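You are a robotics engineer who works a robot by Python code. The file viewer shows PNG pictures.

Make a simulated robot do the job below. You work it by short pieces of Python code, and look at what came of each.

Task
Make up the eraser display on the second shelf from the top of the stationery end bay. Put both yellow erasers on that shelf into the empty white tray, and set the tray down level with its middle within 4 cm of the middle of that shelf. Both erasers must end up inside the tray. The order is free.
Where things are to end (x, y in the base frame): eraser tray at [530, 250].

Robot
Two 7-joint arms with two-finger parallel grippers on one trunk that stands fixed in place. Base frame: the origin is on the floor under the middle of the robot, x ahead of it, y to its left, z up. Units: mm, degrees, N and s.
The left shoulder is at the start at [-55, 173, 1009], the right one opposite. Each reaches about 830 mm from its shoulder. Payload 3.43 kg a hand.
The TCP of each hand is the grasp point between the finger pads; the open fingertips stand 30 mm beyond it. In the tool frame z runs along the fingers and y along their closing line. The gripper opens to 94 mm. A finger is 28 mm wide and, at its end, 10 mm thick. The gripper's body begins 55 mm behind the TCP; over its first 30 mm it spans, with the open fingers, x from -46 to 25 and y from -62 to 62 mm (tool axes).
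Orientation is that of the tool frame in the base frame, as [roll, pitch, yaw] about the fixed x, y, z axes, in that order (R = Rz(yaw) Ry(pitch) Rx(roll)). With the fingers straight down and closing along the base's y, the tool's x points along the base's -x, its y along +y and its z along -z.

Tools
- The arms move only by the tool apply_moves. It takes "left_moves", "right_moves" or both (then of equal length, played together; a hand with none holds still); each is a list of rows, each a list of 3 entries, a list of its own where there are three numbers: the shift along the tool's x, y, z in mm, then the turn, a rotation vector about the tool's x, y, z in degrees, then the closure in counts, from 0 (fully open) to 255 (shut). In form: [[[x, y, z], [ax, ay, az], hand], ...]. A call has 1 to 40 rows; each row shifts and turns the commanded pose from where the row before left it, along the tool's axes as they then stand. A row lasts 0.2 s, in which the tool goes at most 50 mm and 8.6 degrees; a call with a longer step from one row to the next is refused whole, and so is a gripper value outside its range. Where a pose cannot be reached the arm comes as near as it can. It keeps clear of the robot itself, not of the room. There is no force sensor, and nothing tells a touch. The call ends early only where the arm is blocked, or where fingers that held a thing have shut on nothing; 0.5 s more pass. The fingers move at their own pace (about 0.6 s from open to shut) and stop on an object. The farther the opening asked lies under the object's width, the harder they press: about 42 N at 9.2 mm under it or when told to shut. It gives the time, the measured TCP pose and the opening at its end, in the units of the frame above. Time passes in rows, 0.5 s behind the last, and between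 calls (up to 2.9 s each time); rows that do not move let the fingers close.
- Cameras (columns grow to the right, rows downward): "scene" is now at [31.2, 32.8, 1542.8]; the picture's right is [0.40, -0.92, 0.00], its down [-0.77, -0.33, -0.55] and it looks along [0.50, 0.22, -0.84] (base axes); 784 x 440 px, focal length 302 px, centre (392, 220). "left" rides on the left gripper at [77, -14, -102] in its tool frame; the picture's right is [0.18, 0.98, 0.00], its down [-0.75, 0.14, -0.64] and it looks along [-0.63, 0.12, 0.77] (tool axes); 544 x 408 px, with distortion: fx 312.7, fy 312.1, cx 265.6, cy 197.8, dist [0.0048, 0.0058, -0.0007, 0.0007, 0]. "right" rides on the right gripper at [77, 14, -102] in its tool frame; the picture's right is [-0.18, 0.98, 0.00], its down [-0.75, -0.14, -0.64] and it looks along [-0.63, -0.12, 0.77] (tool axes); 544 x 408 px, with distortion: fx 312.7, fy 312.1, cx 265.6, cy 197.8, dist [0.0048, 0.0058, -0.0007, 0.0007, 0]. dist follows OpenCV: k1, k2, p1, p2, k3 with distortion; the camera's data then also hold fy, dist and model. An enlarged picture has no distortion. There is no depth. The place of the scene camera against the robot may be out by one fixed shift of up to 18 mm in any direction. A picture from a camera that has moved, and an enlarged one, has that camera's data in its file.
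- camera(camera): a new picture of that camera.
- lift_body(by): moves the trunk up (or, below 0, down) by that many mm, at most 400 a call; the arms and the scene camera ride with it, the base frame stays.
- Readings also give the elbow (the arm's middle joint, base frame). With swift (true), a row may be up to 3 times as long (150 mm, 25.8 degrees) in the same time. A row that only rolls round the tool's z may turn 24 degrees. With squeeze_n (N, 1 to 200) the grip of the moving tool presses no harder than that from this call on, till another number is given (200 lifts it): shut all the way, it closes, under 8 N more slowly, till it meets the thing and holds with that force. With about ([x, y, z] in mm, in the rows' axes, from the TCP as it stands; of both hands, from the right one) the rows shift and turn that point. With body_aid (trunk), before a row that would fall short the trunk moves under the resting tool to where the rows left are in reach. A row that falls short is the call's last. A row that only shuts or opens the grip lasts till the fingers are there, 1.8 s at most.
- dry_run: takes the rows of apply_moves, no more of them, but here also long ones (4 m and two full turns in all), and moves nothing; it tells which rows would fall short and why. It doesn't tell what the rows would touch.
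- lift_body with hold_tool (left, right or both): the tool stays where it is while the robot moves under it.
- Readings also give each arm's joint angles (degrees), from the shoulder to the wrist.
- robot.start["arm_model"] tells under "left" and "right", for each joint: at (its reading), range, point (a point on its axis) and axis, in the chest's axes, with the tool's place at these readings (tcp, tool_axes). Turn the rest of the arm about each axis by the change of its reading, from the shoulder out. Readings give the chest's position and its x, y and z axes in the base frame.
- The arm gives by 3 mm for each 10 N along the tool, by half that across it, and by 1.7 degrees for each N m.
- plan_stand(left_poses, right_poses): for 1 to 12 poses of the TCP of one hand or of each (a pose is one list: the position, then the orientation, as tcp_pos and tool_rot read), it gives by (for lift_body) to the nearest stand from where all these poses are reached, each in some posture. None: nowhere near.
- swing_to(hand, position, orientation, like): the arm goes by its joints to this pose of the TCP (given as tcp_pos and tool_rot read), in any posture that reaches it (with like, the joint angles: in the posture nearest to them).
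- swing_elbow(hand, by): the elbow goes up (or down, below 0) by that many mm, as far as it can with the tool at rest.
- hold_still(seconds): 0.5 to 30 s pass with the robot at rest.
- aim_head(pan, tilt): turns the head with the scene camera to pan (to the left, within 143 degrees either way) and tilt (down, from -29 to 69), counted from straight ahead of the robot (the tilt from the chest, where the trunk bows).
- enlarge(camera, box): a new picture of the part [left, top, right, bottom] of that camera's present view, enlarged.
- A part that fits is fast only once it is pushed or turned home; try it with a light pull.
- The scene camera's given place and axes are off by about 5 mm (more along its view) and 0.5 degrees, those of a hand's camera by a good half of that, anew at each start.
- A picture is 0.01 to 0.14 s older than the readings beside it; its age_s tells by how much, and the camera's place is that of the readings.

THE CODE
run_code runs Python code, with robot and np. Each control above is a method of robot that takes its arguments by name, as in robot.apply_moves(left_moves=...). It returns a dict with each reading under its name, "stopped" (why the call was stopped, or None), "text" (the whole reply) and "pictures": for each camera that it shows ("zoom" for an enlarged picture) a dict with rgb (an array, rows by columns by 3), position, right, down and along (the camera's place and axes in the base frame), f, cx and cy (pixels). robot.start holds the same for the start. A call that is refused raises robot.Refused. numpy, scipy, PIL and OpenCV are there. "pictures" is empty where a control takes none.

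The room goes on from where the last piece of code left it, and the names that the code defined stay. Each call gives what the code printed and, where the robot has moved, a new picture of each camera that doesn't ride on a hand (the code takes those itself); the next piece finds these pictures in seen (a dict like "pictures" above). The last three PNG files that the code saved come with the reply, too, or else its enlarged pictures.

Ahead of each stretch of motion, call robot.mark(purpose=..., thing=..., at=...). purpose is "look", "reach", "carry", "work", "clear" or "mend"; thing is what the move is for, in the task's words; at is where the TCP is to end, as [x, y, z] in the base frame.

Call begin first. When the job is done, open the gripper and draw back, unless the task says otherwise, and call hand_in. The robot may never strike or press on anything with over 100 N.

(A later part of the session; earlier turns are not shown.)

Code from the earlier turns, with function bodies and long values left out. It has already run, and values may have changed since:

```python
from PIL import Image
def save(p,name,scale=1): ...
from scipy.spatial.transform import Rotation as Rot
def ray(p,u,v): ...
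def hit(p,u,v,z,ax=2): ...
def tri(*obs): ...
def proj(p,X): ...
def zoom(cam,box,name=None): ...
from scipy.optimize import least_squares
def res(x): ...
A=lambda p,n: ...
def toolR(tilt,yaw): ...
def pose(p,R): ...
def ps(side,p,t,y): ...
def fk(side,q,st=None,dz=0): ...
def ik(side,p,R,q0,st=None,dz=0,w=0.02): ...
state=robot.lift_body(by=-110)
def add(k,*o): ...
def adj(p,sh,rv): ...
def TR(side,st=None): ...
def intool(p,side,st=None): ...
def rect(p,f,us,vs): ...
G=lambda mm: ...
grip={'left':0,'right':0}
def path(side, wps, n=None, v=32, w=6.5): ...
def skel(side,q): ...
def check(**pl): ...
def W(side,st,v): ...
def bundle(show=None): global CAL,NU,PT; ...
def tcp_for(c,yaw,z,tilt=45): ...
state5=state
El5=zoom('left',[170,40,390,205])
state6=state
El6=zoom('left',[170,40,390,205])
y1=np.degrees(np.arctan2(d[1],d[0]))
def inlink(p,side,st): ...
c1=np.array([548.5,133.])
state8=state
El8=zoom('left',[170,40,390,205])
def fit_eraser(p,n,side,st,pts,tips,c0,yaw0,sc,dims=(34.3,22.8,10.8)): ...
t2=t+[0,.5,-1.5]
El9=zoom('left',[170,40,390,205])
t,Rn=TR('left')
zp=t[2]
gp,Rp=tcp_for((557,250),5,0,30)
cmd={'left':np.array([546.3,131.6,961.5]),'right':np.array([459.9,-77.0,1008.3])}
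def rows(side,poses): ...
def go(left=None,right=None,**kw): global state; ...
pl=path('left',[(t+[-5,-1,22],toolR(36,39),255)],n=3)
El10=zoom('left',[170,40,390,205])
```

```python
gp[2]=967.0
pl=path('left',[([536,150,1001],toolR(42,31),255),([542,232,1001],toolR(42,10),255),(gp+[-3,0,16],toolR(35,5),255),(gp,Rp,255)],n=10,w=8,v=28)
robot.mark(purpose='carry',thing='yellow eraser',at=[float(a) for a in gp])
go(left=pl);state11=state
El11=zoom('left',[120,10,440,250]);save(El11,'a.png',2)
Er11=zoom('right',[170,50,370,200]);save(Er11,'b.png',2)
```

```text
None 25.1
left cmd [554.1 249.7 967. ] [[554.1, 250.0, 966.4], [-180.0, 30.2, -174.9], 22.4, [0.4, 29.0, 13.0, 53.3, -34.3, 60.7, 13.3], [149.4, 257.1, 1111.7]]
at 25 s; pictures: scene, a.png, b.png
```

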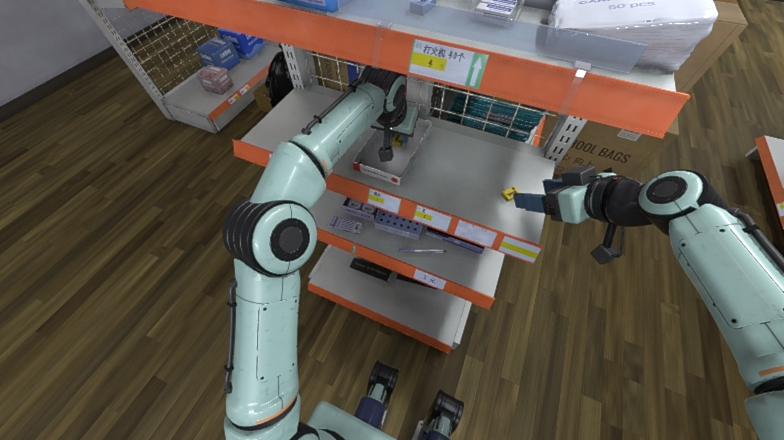

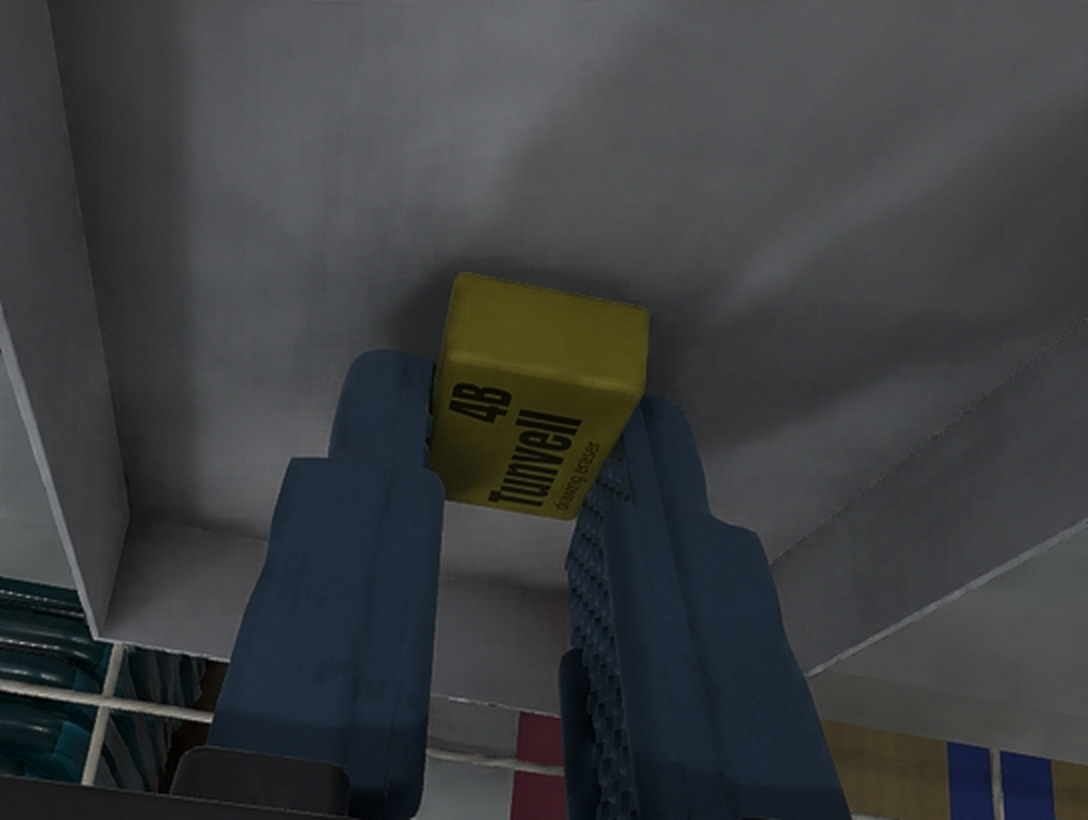

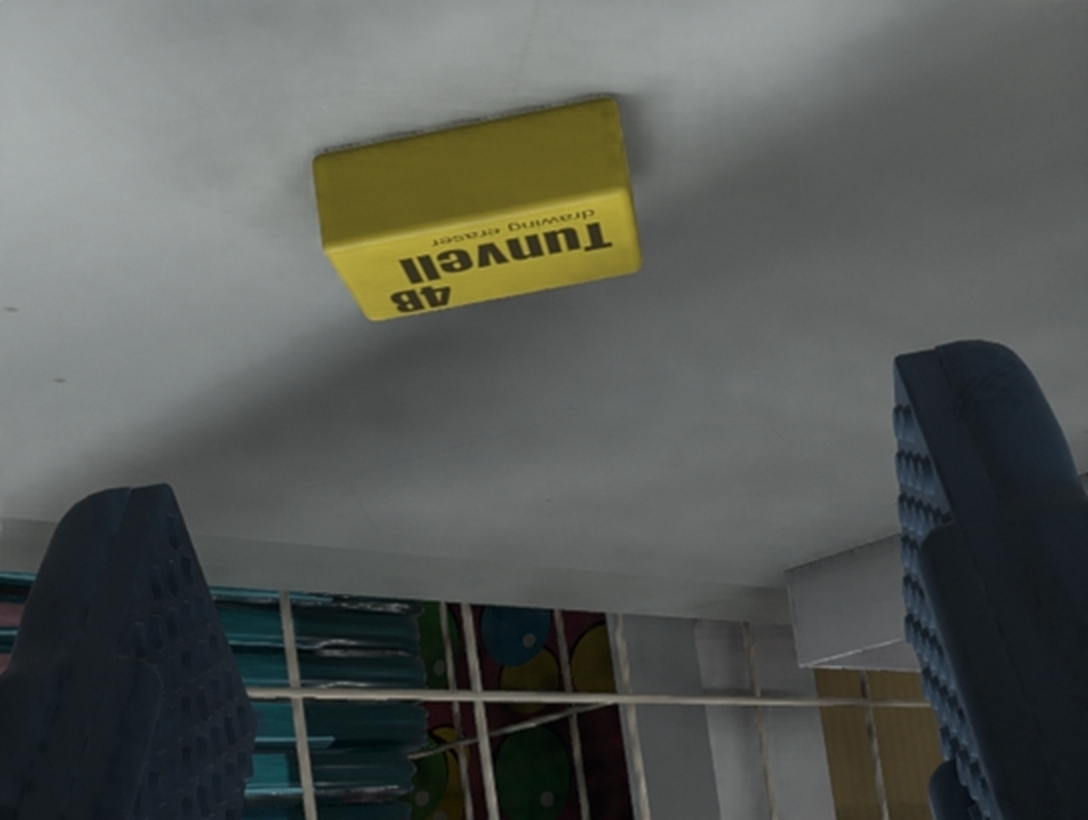

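```python
t,Rn=TR('left')
robot.mark(purpose='clear',thing='yellow eraser',at=[325,370,1025])
go(left=[(cmd['left'],Rn,G(42))])
pl=path('left',[([540,250,1000],toolR(42,5),G(42)),([450,285,1010],toolR(45,8),G(60)),([325,370,1025],toolR(38,15),0)],n=11,w=7,v=30)
d=robot.dry_run(left_moves=rows('left',pl));print(d['text'])
if 'every row' in d['text']: go(left=pl)
g2,Rg2=tcp_for((502.8,-32.6),51,931.2,30)
gq,Rq=tcp_for((492,250),38,936,44)
pr=path('right',[(g2+[-8,-9,20],toolR(37,51),G(56)),(g2,Rg2,G(54))],n=6);check(right=pr)
pt=path('right',[(g2,Rg2,G(54)),([493,-25,1001],toolR(44,50),255),([478,225,1003],toolR(47,39),255),(gq+[-2,-2,14],toolR(45,38),255),(gq,Rq,255)],n=22);check(right=pt)
zoom('scene',[320,90,540,214],'a.png');
```

```text
None 25.7
left cmd [554.1 249.7 967. ] [[554.3, 249.7, 966.4], [-179.8, 30.0, -175.0], 42.2, [0.4, 29.2, 13.0, 52.8, -34.1, 61.2, 13.1], [152.3, 257.7, 1108.6]]
every row is in reach
None 28.3
left cmd [ 325.  370. 1025.] [[324.1, 368.2, 1025.2], [-179.8, 38.1, -164.8], 92.1, [5.1, -18.9, -3.2, 105.5, -24.6, 41.7, 9.0], [-91.8, 277.1, 1205.6]]
top shelf {'right': [34, 25, 19, 15, 15, 16]} 
arms [286, 284, 281, 277, 275, 275] {'left': array([  5.1, -18.9,  -3.2, 105.5, -24.6,  41.7,   9. ]), 'right': array([-21.3,  30. ,  -1.7,  60.5,  -3.9,  61. , -37.4])}
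every row is in reach
top shelf {'right': [36, 34, 24, 17, 17, 12, 13, 15, 12, 11, 12, 13, 15, 17, 19, 22, 25, 27, 30, 40, 47, 50]} 
arms [286, 283, 279, 275, 276, 278, 280, 281, 279, 272, 250, 226, 201, 175, 150, 127, 107, 90, 78, 69, 67, 67] {'left': array([  5.1, -18.9,  -3.2, 105.5, -24.6,  41.7,   9. ]), 'right': array([-51.3,  51.9, -14.1,  47. , -14.4,  43.2,   4.6])}
every row is in reach
at 28 s; pictures: scene, a.png
```

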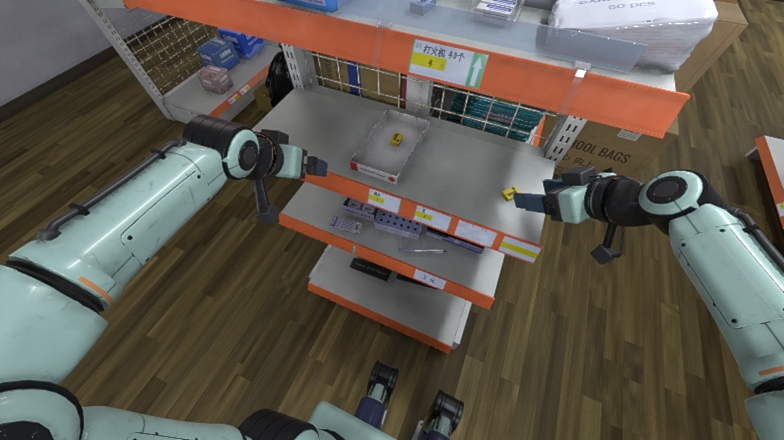

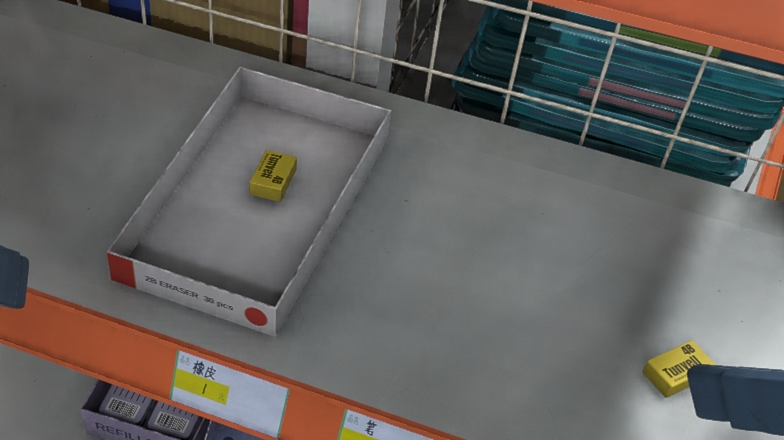

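```python
robot.mark(purpose='reach',thing='yellow eraser',at=[float(a) for a in g2])
go(right=pr);state12=state
Er12=zoom('right',[150,40,370,205]);save(Er12,'a.png',2)
zoom('scene',[475,160,575,216],'b.png');
```

```text
None 29.9
right cmd [501.  -34.8 964.2] [[502.1, -34.3, 964.4], [-179.8, 30.0, -128.9], 54.7, [-20.7, 30.1, -0.8, 60.3, -4.5, 61.1, -37.2], [152.4, -198.1, 1129.8]]
at 30 s; pictures: scene, a.png, b.png
```

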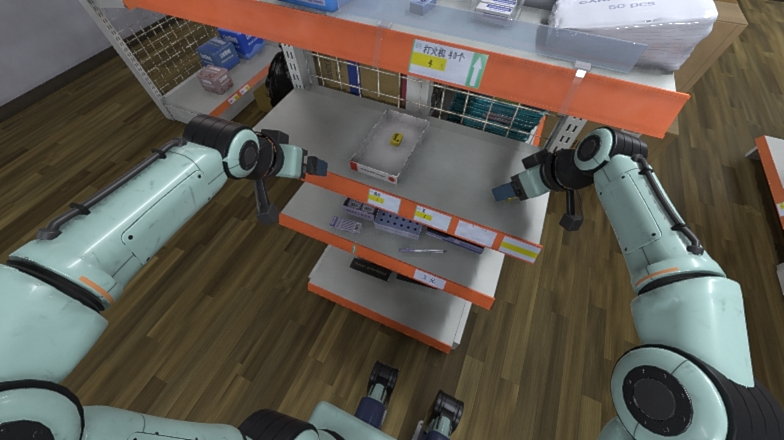

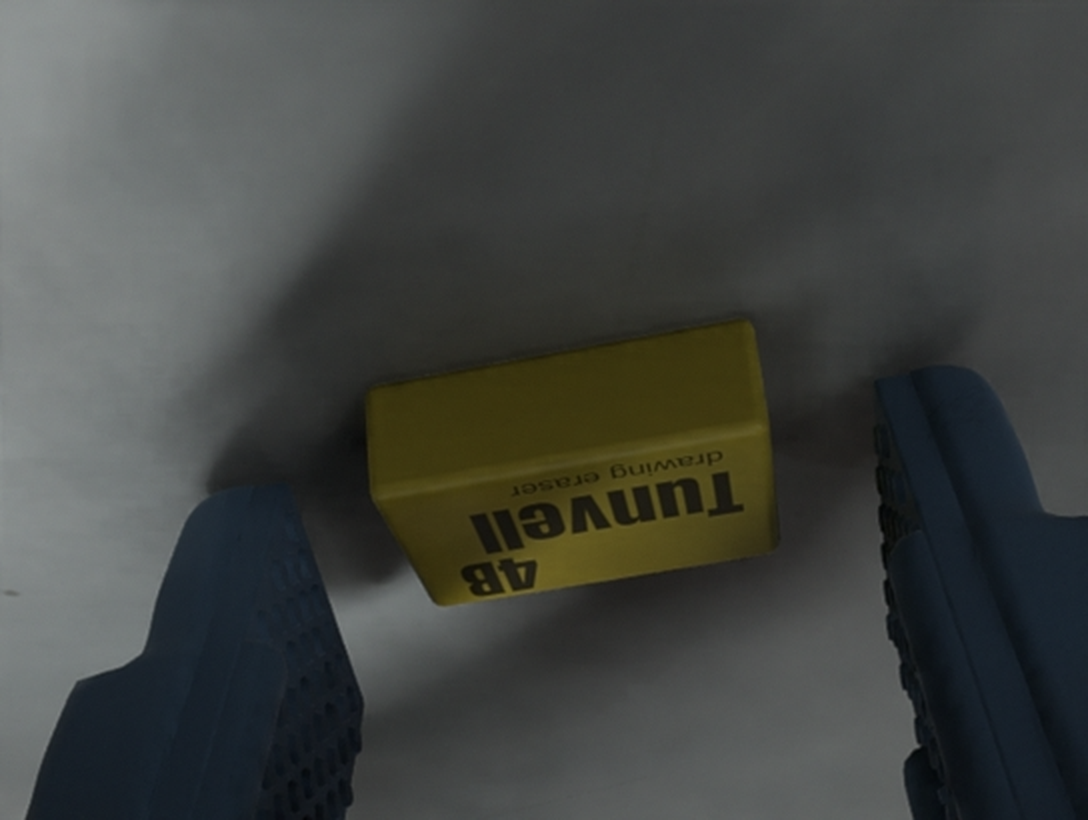

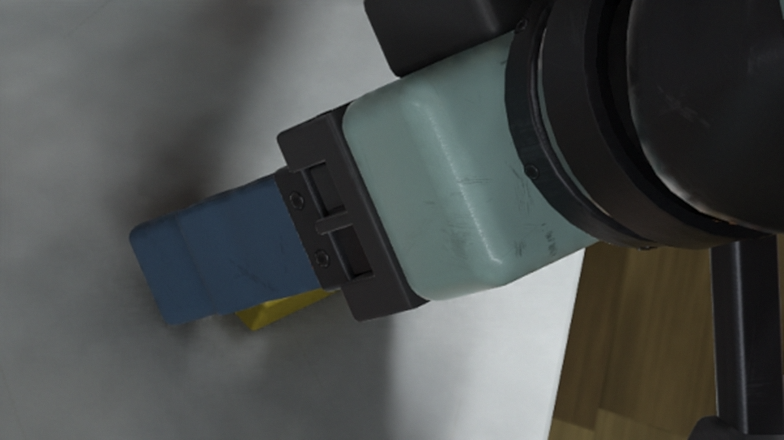

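```python
fit_eraser(Er12,'r','right',state12,{(-1,-1,0):(365,390),(-1,1,0):(751,318),(-1,-1,1):(371,497),(-1,1,1):(768,423),(1,-1,1):(437,607),(1,1,1):(779,550)},[(289,484),(875,380)],(503,-33),51,2,dims=(22.8,34.3,10.8))
```

```text
eraser base [503.5 -31.8 930.5  51.7] res 2.1 nominal corner [504.  -32.1 931.4]
seen corner [502.5 -33.1 932.5] [14.9  0.6 28.2]
at 30 s; pictures: none, as the robot has not moved
```

```python
t,Rn=TR('right');t2=cmd['right']+[-.6,-.8,-1.0]
go(right=[(t2,Rn,G(44)),(t2,Rn,255)],squeeze_n=12);state13=state
Er13=zoom('right',[150,40,370,205]);t,Rn=TR('right');zp2=t[2]
if 31<state['right_finger_gap']<37:
    robot.mark(purpose='carry',thing='yellow eraser',at=[float(a) for a in gq])
    go(right=path('right',[(t+[-4,0,22],toolR(37,51),255)],n=3));state14=state
Er14=zoom('right',[150,40,370,205]);Image.fromarray(np.hstack([Er13['rgb'],Er14['rgb']])).save('a.png')
```

```text
None 31.7
right cmd [500.4 -35.6 963.2] [[500.8, -36.6, 962.9], [-179.8, 30.0, -128.9], 34.1, [-20.6, 29.8, -0.7, 60.9, -4.5, 60.8, -37.3], [149.7, -203.7, 1131.7]]
None 32.9
right cmd [496.8 -36.6 984.9] [[497.4, -36.6, 984.8], [180.0, 37.0, -129.1], 34.1, [-18.2, 25.3, 1.8, 66.3, -0.3, 54.5, -40.1], [131.8, -218.6, 1143.3]]
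at 33 s; pictures: scene, a.png
```

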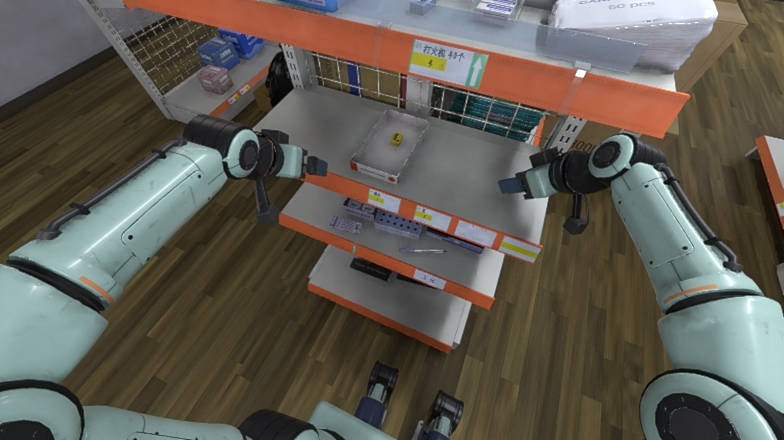

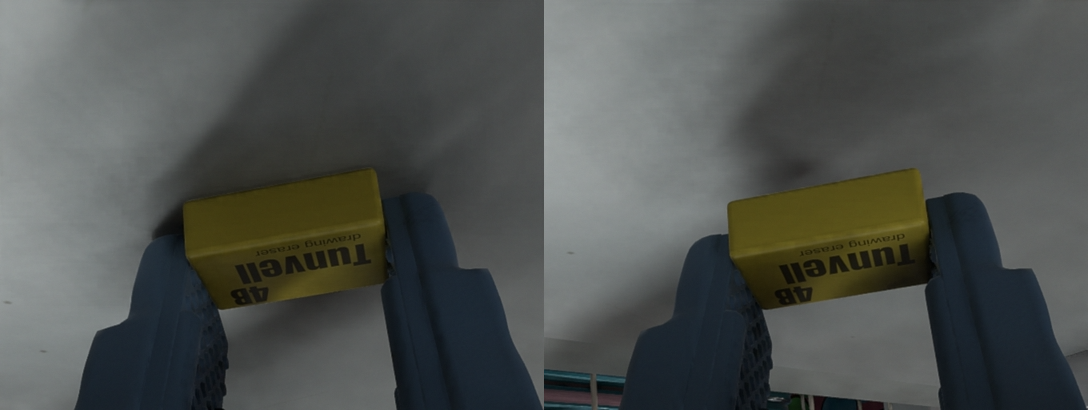

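```python
gq,Rq=tcp_for((492,251),38,934.3,40);print(gq)
pt=path('right',[([488,10,1001],toolR(44,50),255),([478,222,1002],toolR(45,39),255),(gq+[-2,-1,18],toolR(42,38),255),(gq,Rq,255)],n=14,v=28)
d=robot.dry_run(right_moves=rows('right',pt));print(d['text'])
lo=np.array([p+R.apply([14,-28,30]) for p,R,g in pt]);print(lo[-7:])
if 'every row' in d['text']:
    robot.mark(purpose='carry',thing='yellow eraser',at=[float(a) for a in gq])
    go(right=pt);state15=state
save(zoom('right',[110,0,430,240]),'a.png',1.5)
save(robot.camera(camera='left')['pictures']['left'],'b.png',1.5)
zoom('scene',[320,90,500,190],'c.png');
```

```text
[485.3 245.7 966.3]
every row is in reach
[[506.7 136.6 970.7]
 [505.6 161.7 970.8]
 [504.9 185.6 970.9]
 [504.4 207.7 970.9]
 [507.8 228.  955.2]
 [509.  229.  940.3]
 [509.2 228.9 934.3]]
None 36.0
right cmd [485.3 245.7 966.3] [[485.9, 246.3, 967.9], [179.9, 40.3, -142.0], 34.1, [-49.1, 57.0, -10.1, 34.9, -15.9, 53.7, 3.5], [153.2, -22.9, 1067.7]]
at 36 s; pictures: scene, a.png, b.png, c.png
```

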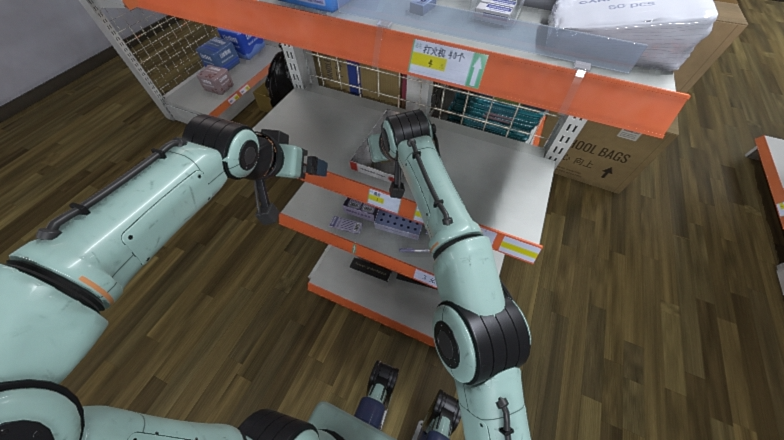

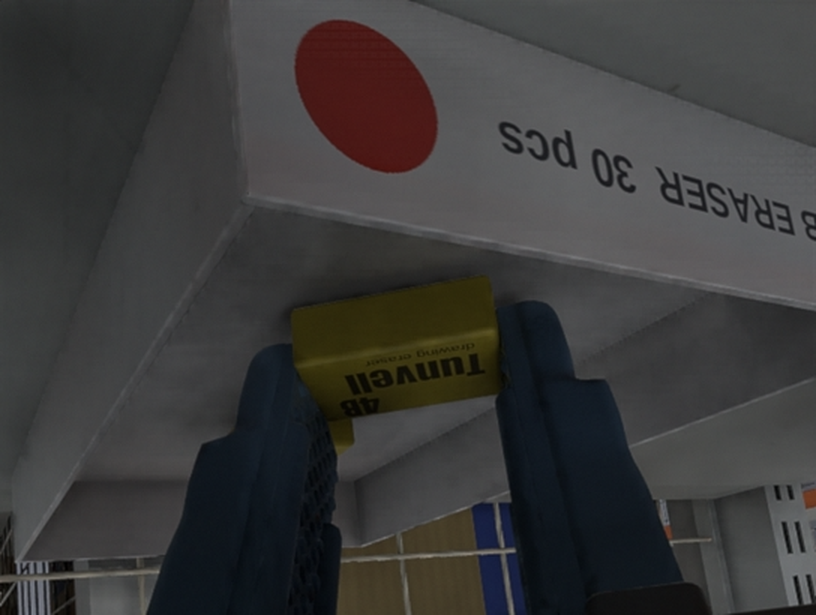

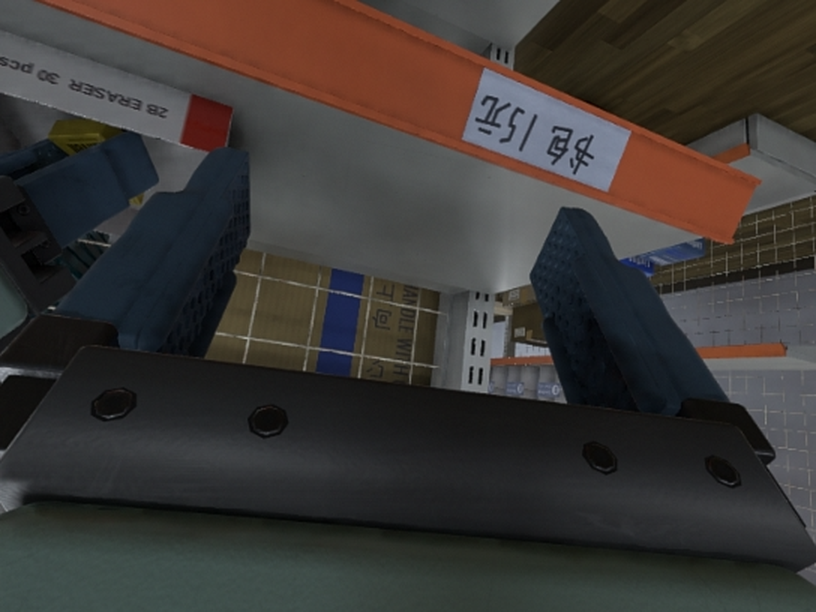

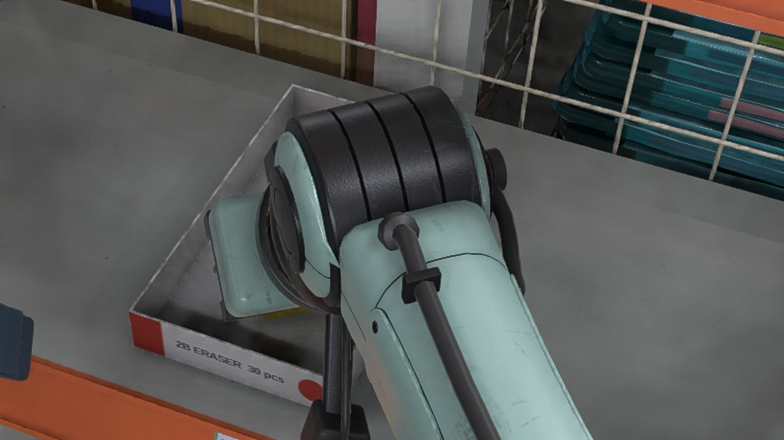

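```python
t,Rn=TR('right');t2=cmd['right']+[0,0,2.2]
robot.mark(purpose='clear',thing='yellow eraser',at=[320,60,1025])
go(right=[(t2,Rn,G(48)),(t2,Rn,G(48))])
pt=path('right',[([474,237,1003],toolR(45,38),G(48)),([410,170,1014],toolR(45,36),G(70)),([320,60,1025],toolR(38,30),0)],n=11,v=30)
d=robot.dry_run(right_moves=rows('right',pt));print(d['text'])
if state['right_finger_gap']>43 and 'every row' in d['text']: go(right=pt)
Tf=zoom('scene',[325,100,485,190],'a.png')
save(robot.camera(camera='right')['pictures']['right'],'b.png',1.5)
```

```text
None 36.5
right cmd [485.3 245.7 968.5] [[485.4, 246.8, 968.8], [179.8, 39.8, -142.1], 48.3, [-48.8, 58.0, -9.9, 32.5, -15.6, 55.5, 3.1], [154.3, -19.3, 1061.9]]
every row is in reach
None 39.1
right cmd [ 320.   60. 1025.] [[318.3, 58.7, 1025.3], [179.8, 38.3, -150.0], 93.3, [-72.8, 5.2, -24.3, 103.8, -38.0, 44.9, 30.4], [15.4, -231.2, 1203.8]]
at 39 s; pictures: scene, a.png, b.png
```

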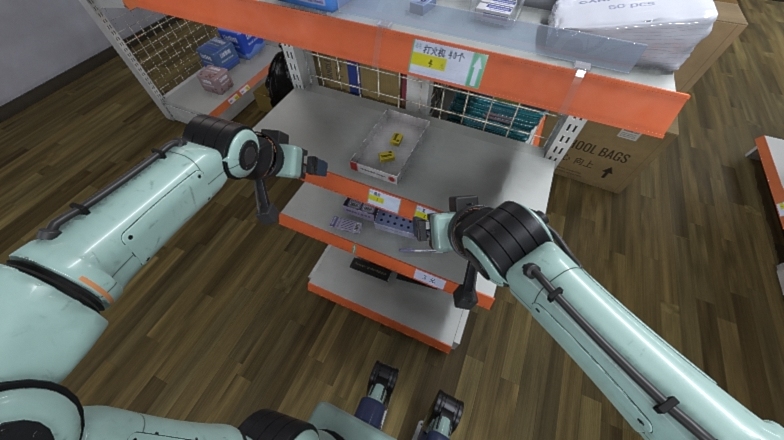

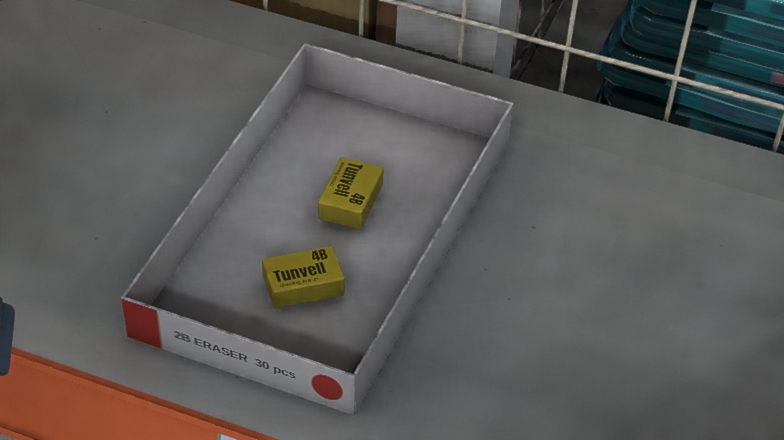

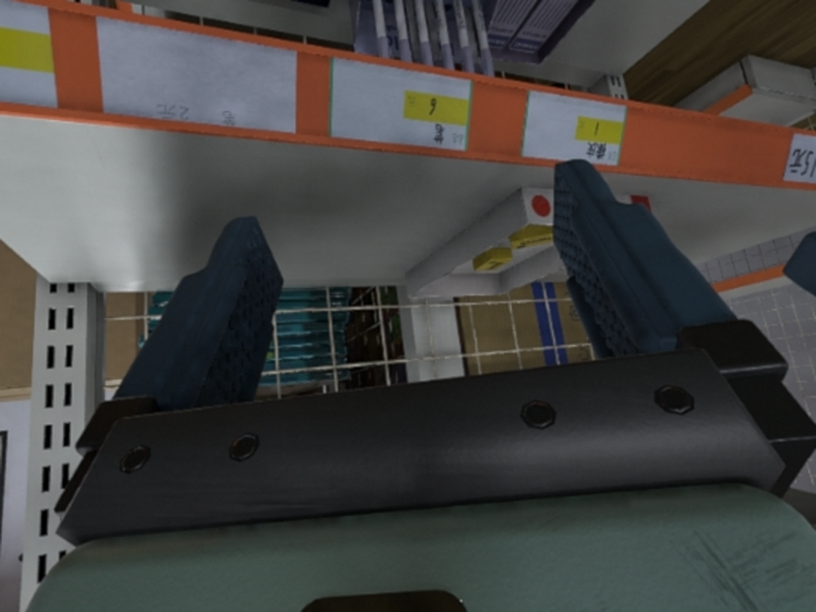

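```python
cs=np.array([hit(A(Tf,'s'),*q,956.3) for q in[(121,298),(305,44),(513,103),(354,376)]]);m=cs.mean(0)
print(cs,'middle',m,'off target',np.hypot(m[0]-530,m[1]-250))
print('foot corners',[hit(A(Tf,'s'),*q,931) for q in[(127,337),(354,414)]])
```

```text
[[433.4 314.5 956.3]
 [632.2 312.6 956.3]
 [631.4 198.2 956.3]
 [432.7 200.2 956.3]] middle [532.4 256.4 956.3] off target 6.832146141697577
foot corners [array([433.3, 314.6, 931. ]), array([432.9, 199.8, 931. ])]
at 39 s; pictures: none, as the robot has not moved
```

Request:
hand_in()

```text
Handed in.
```

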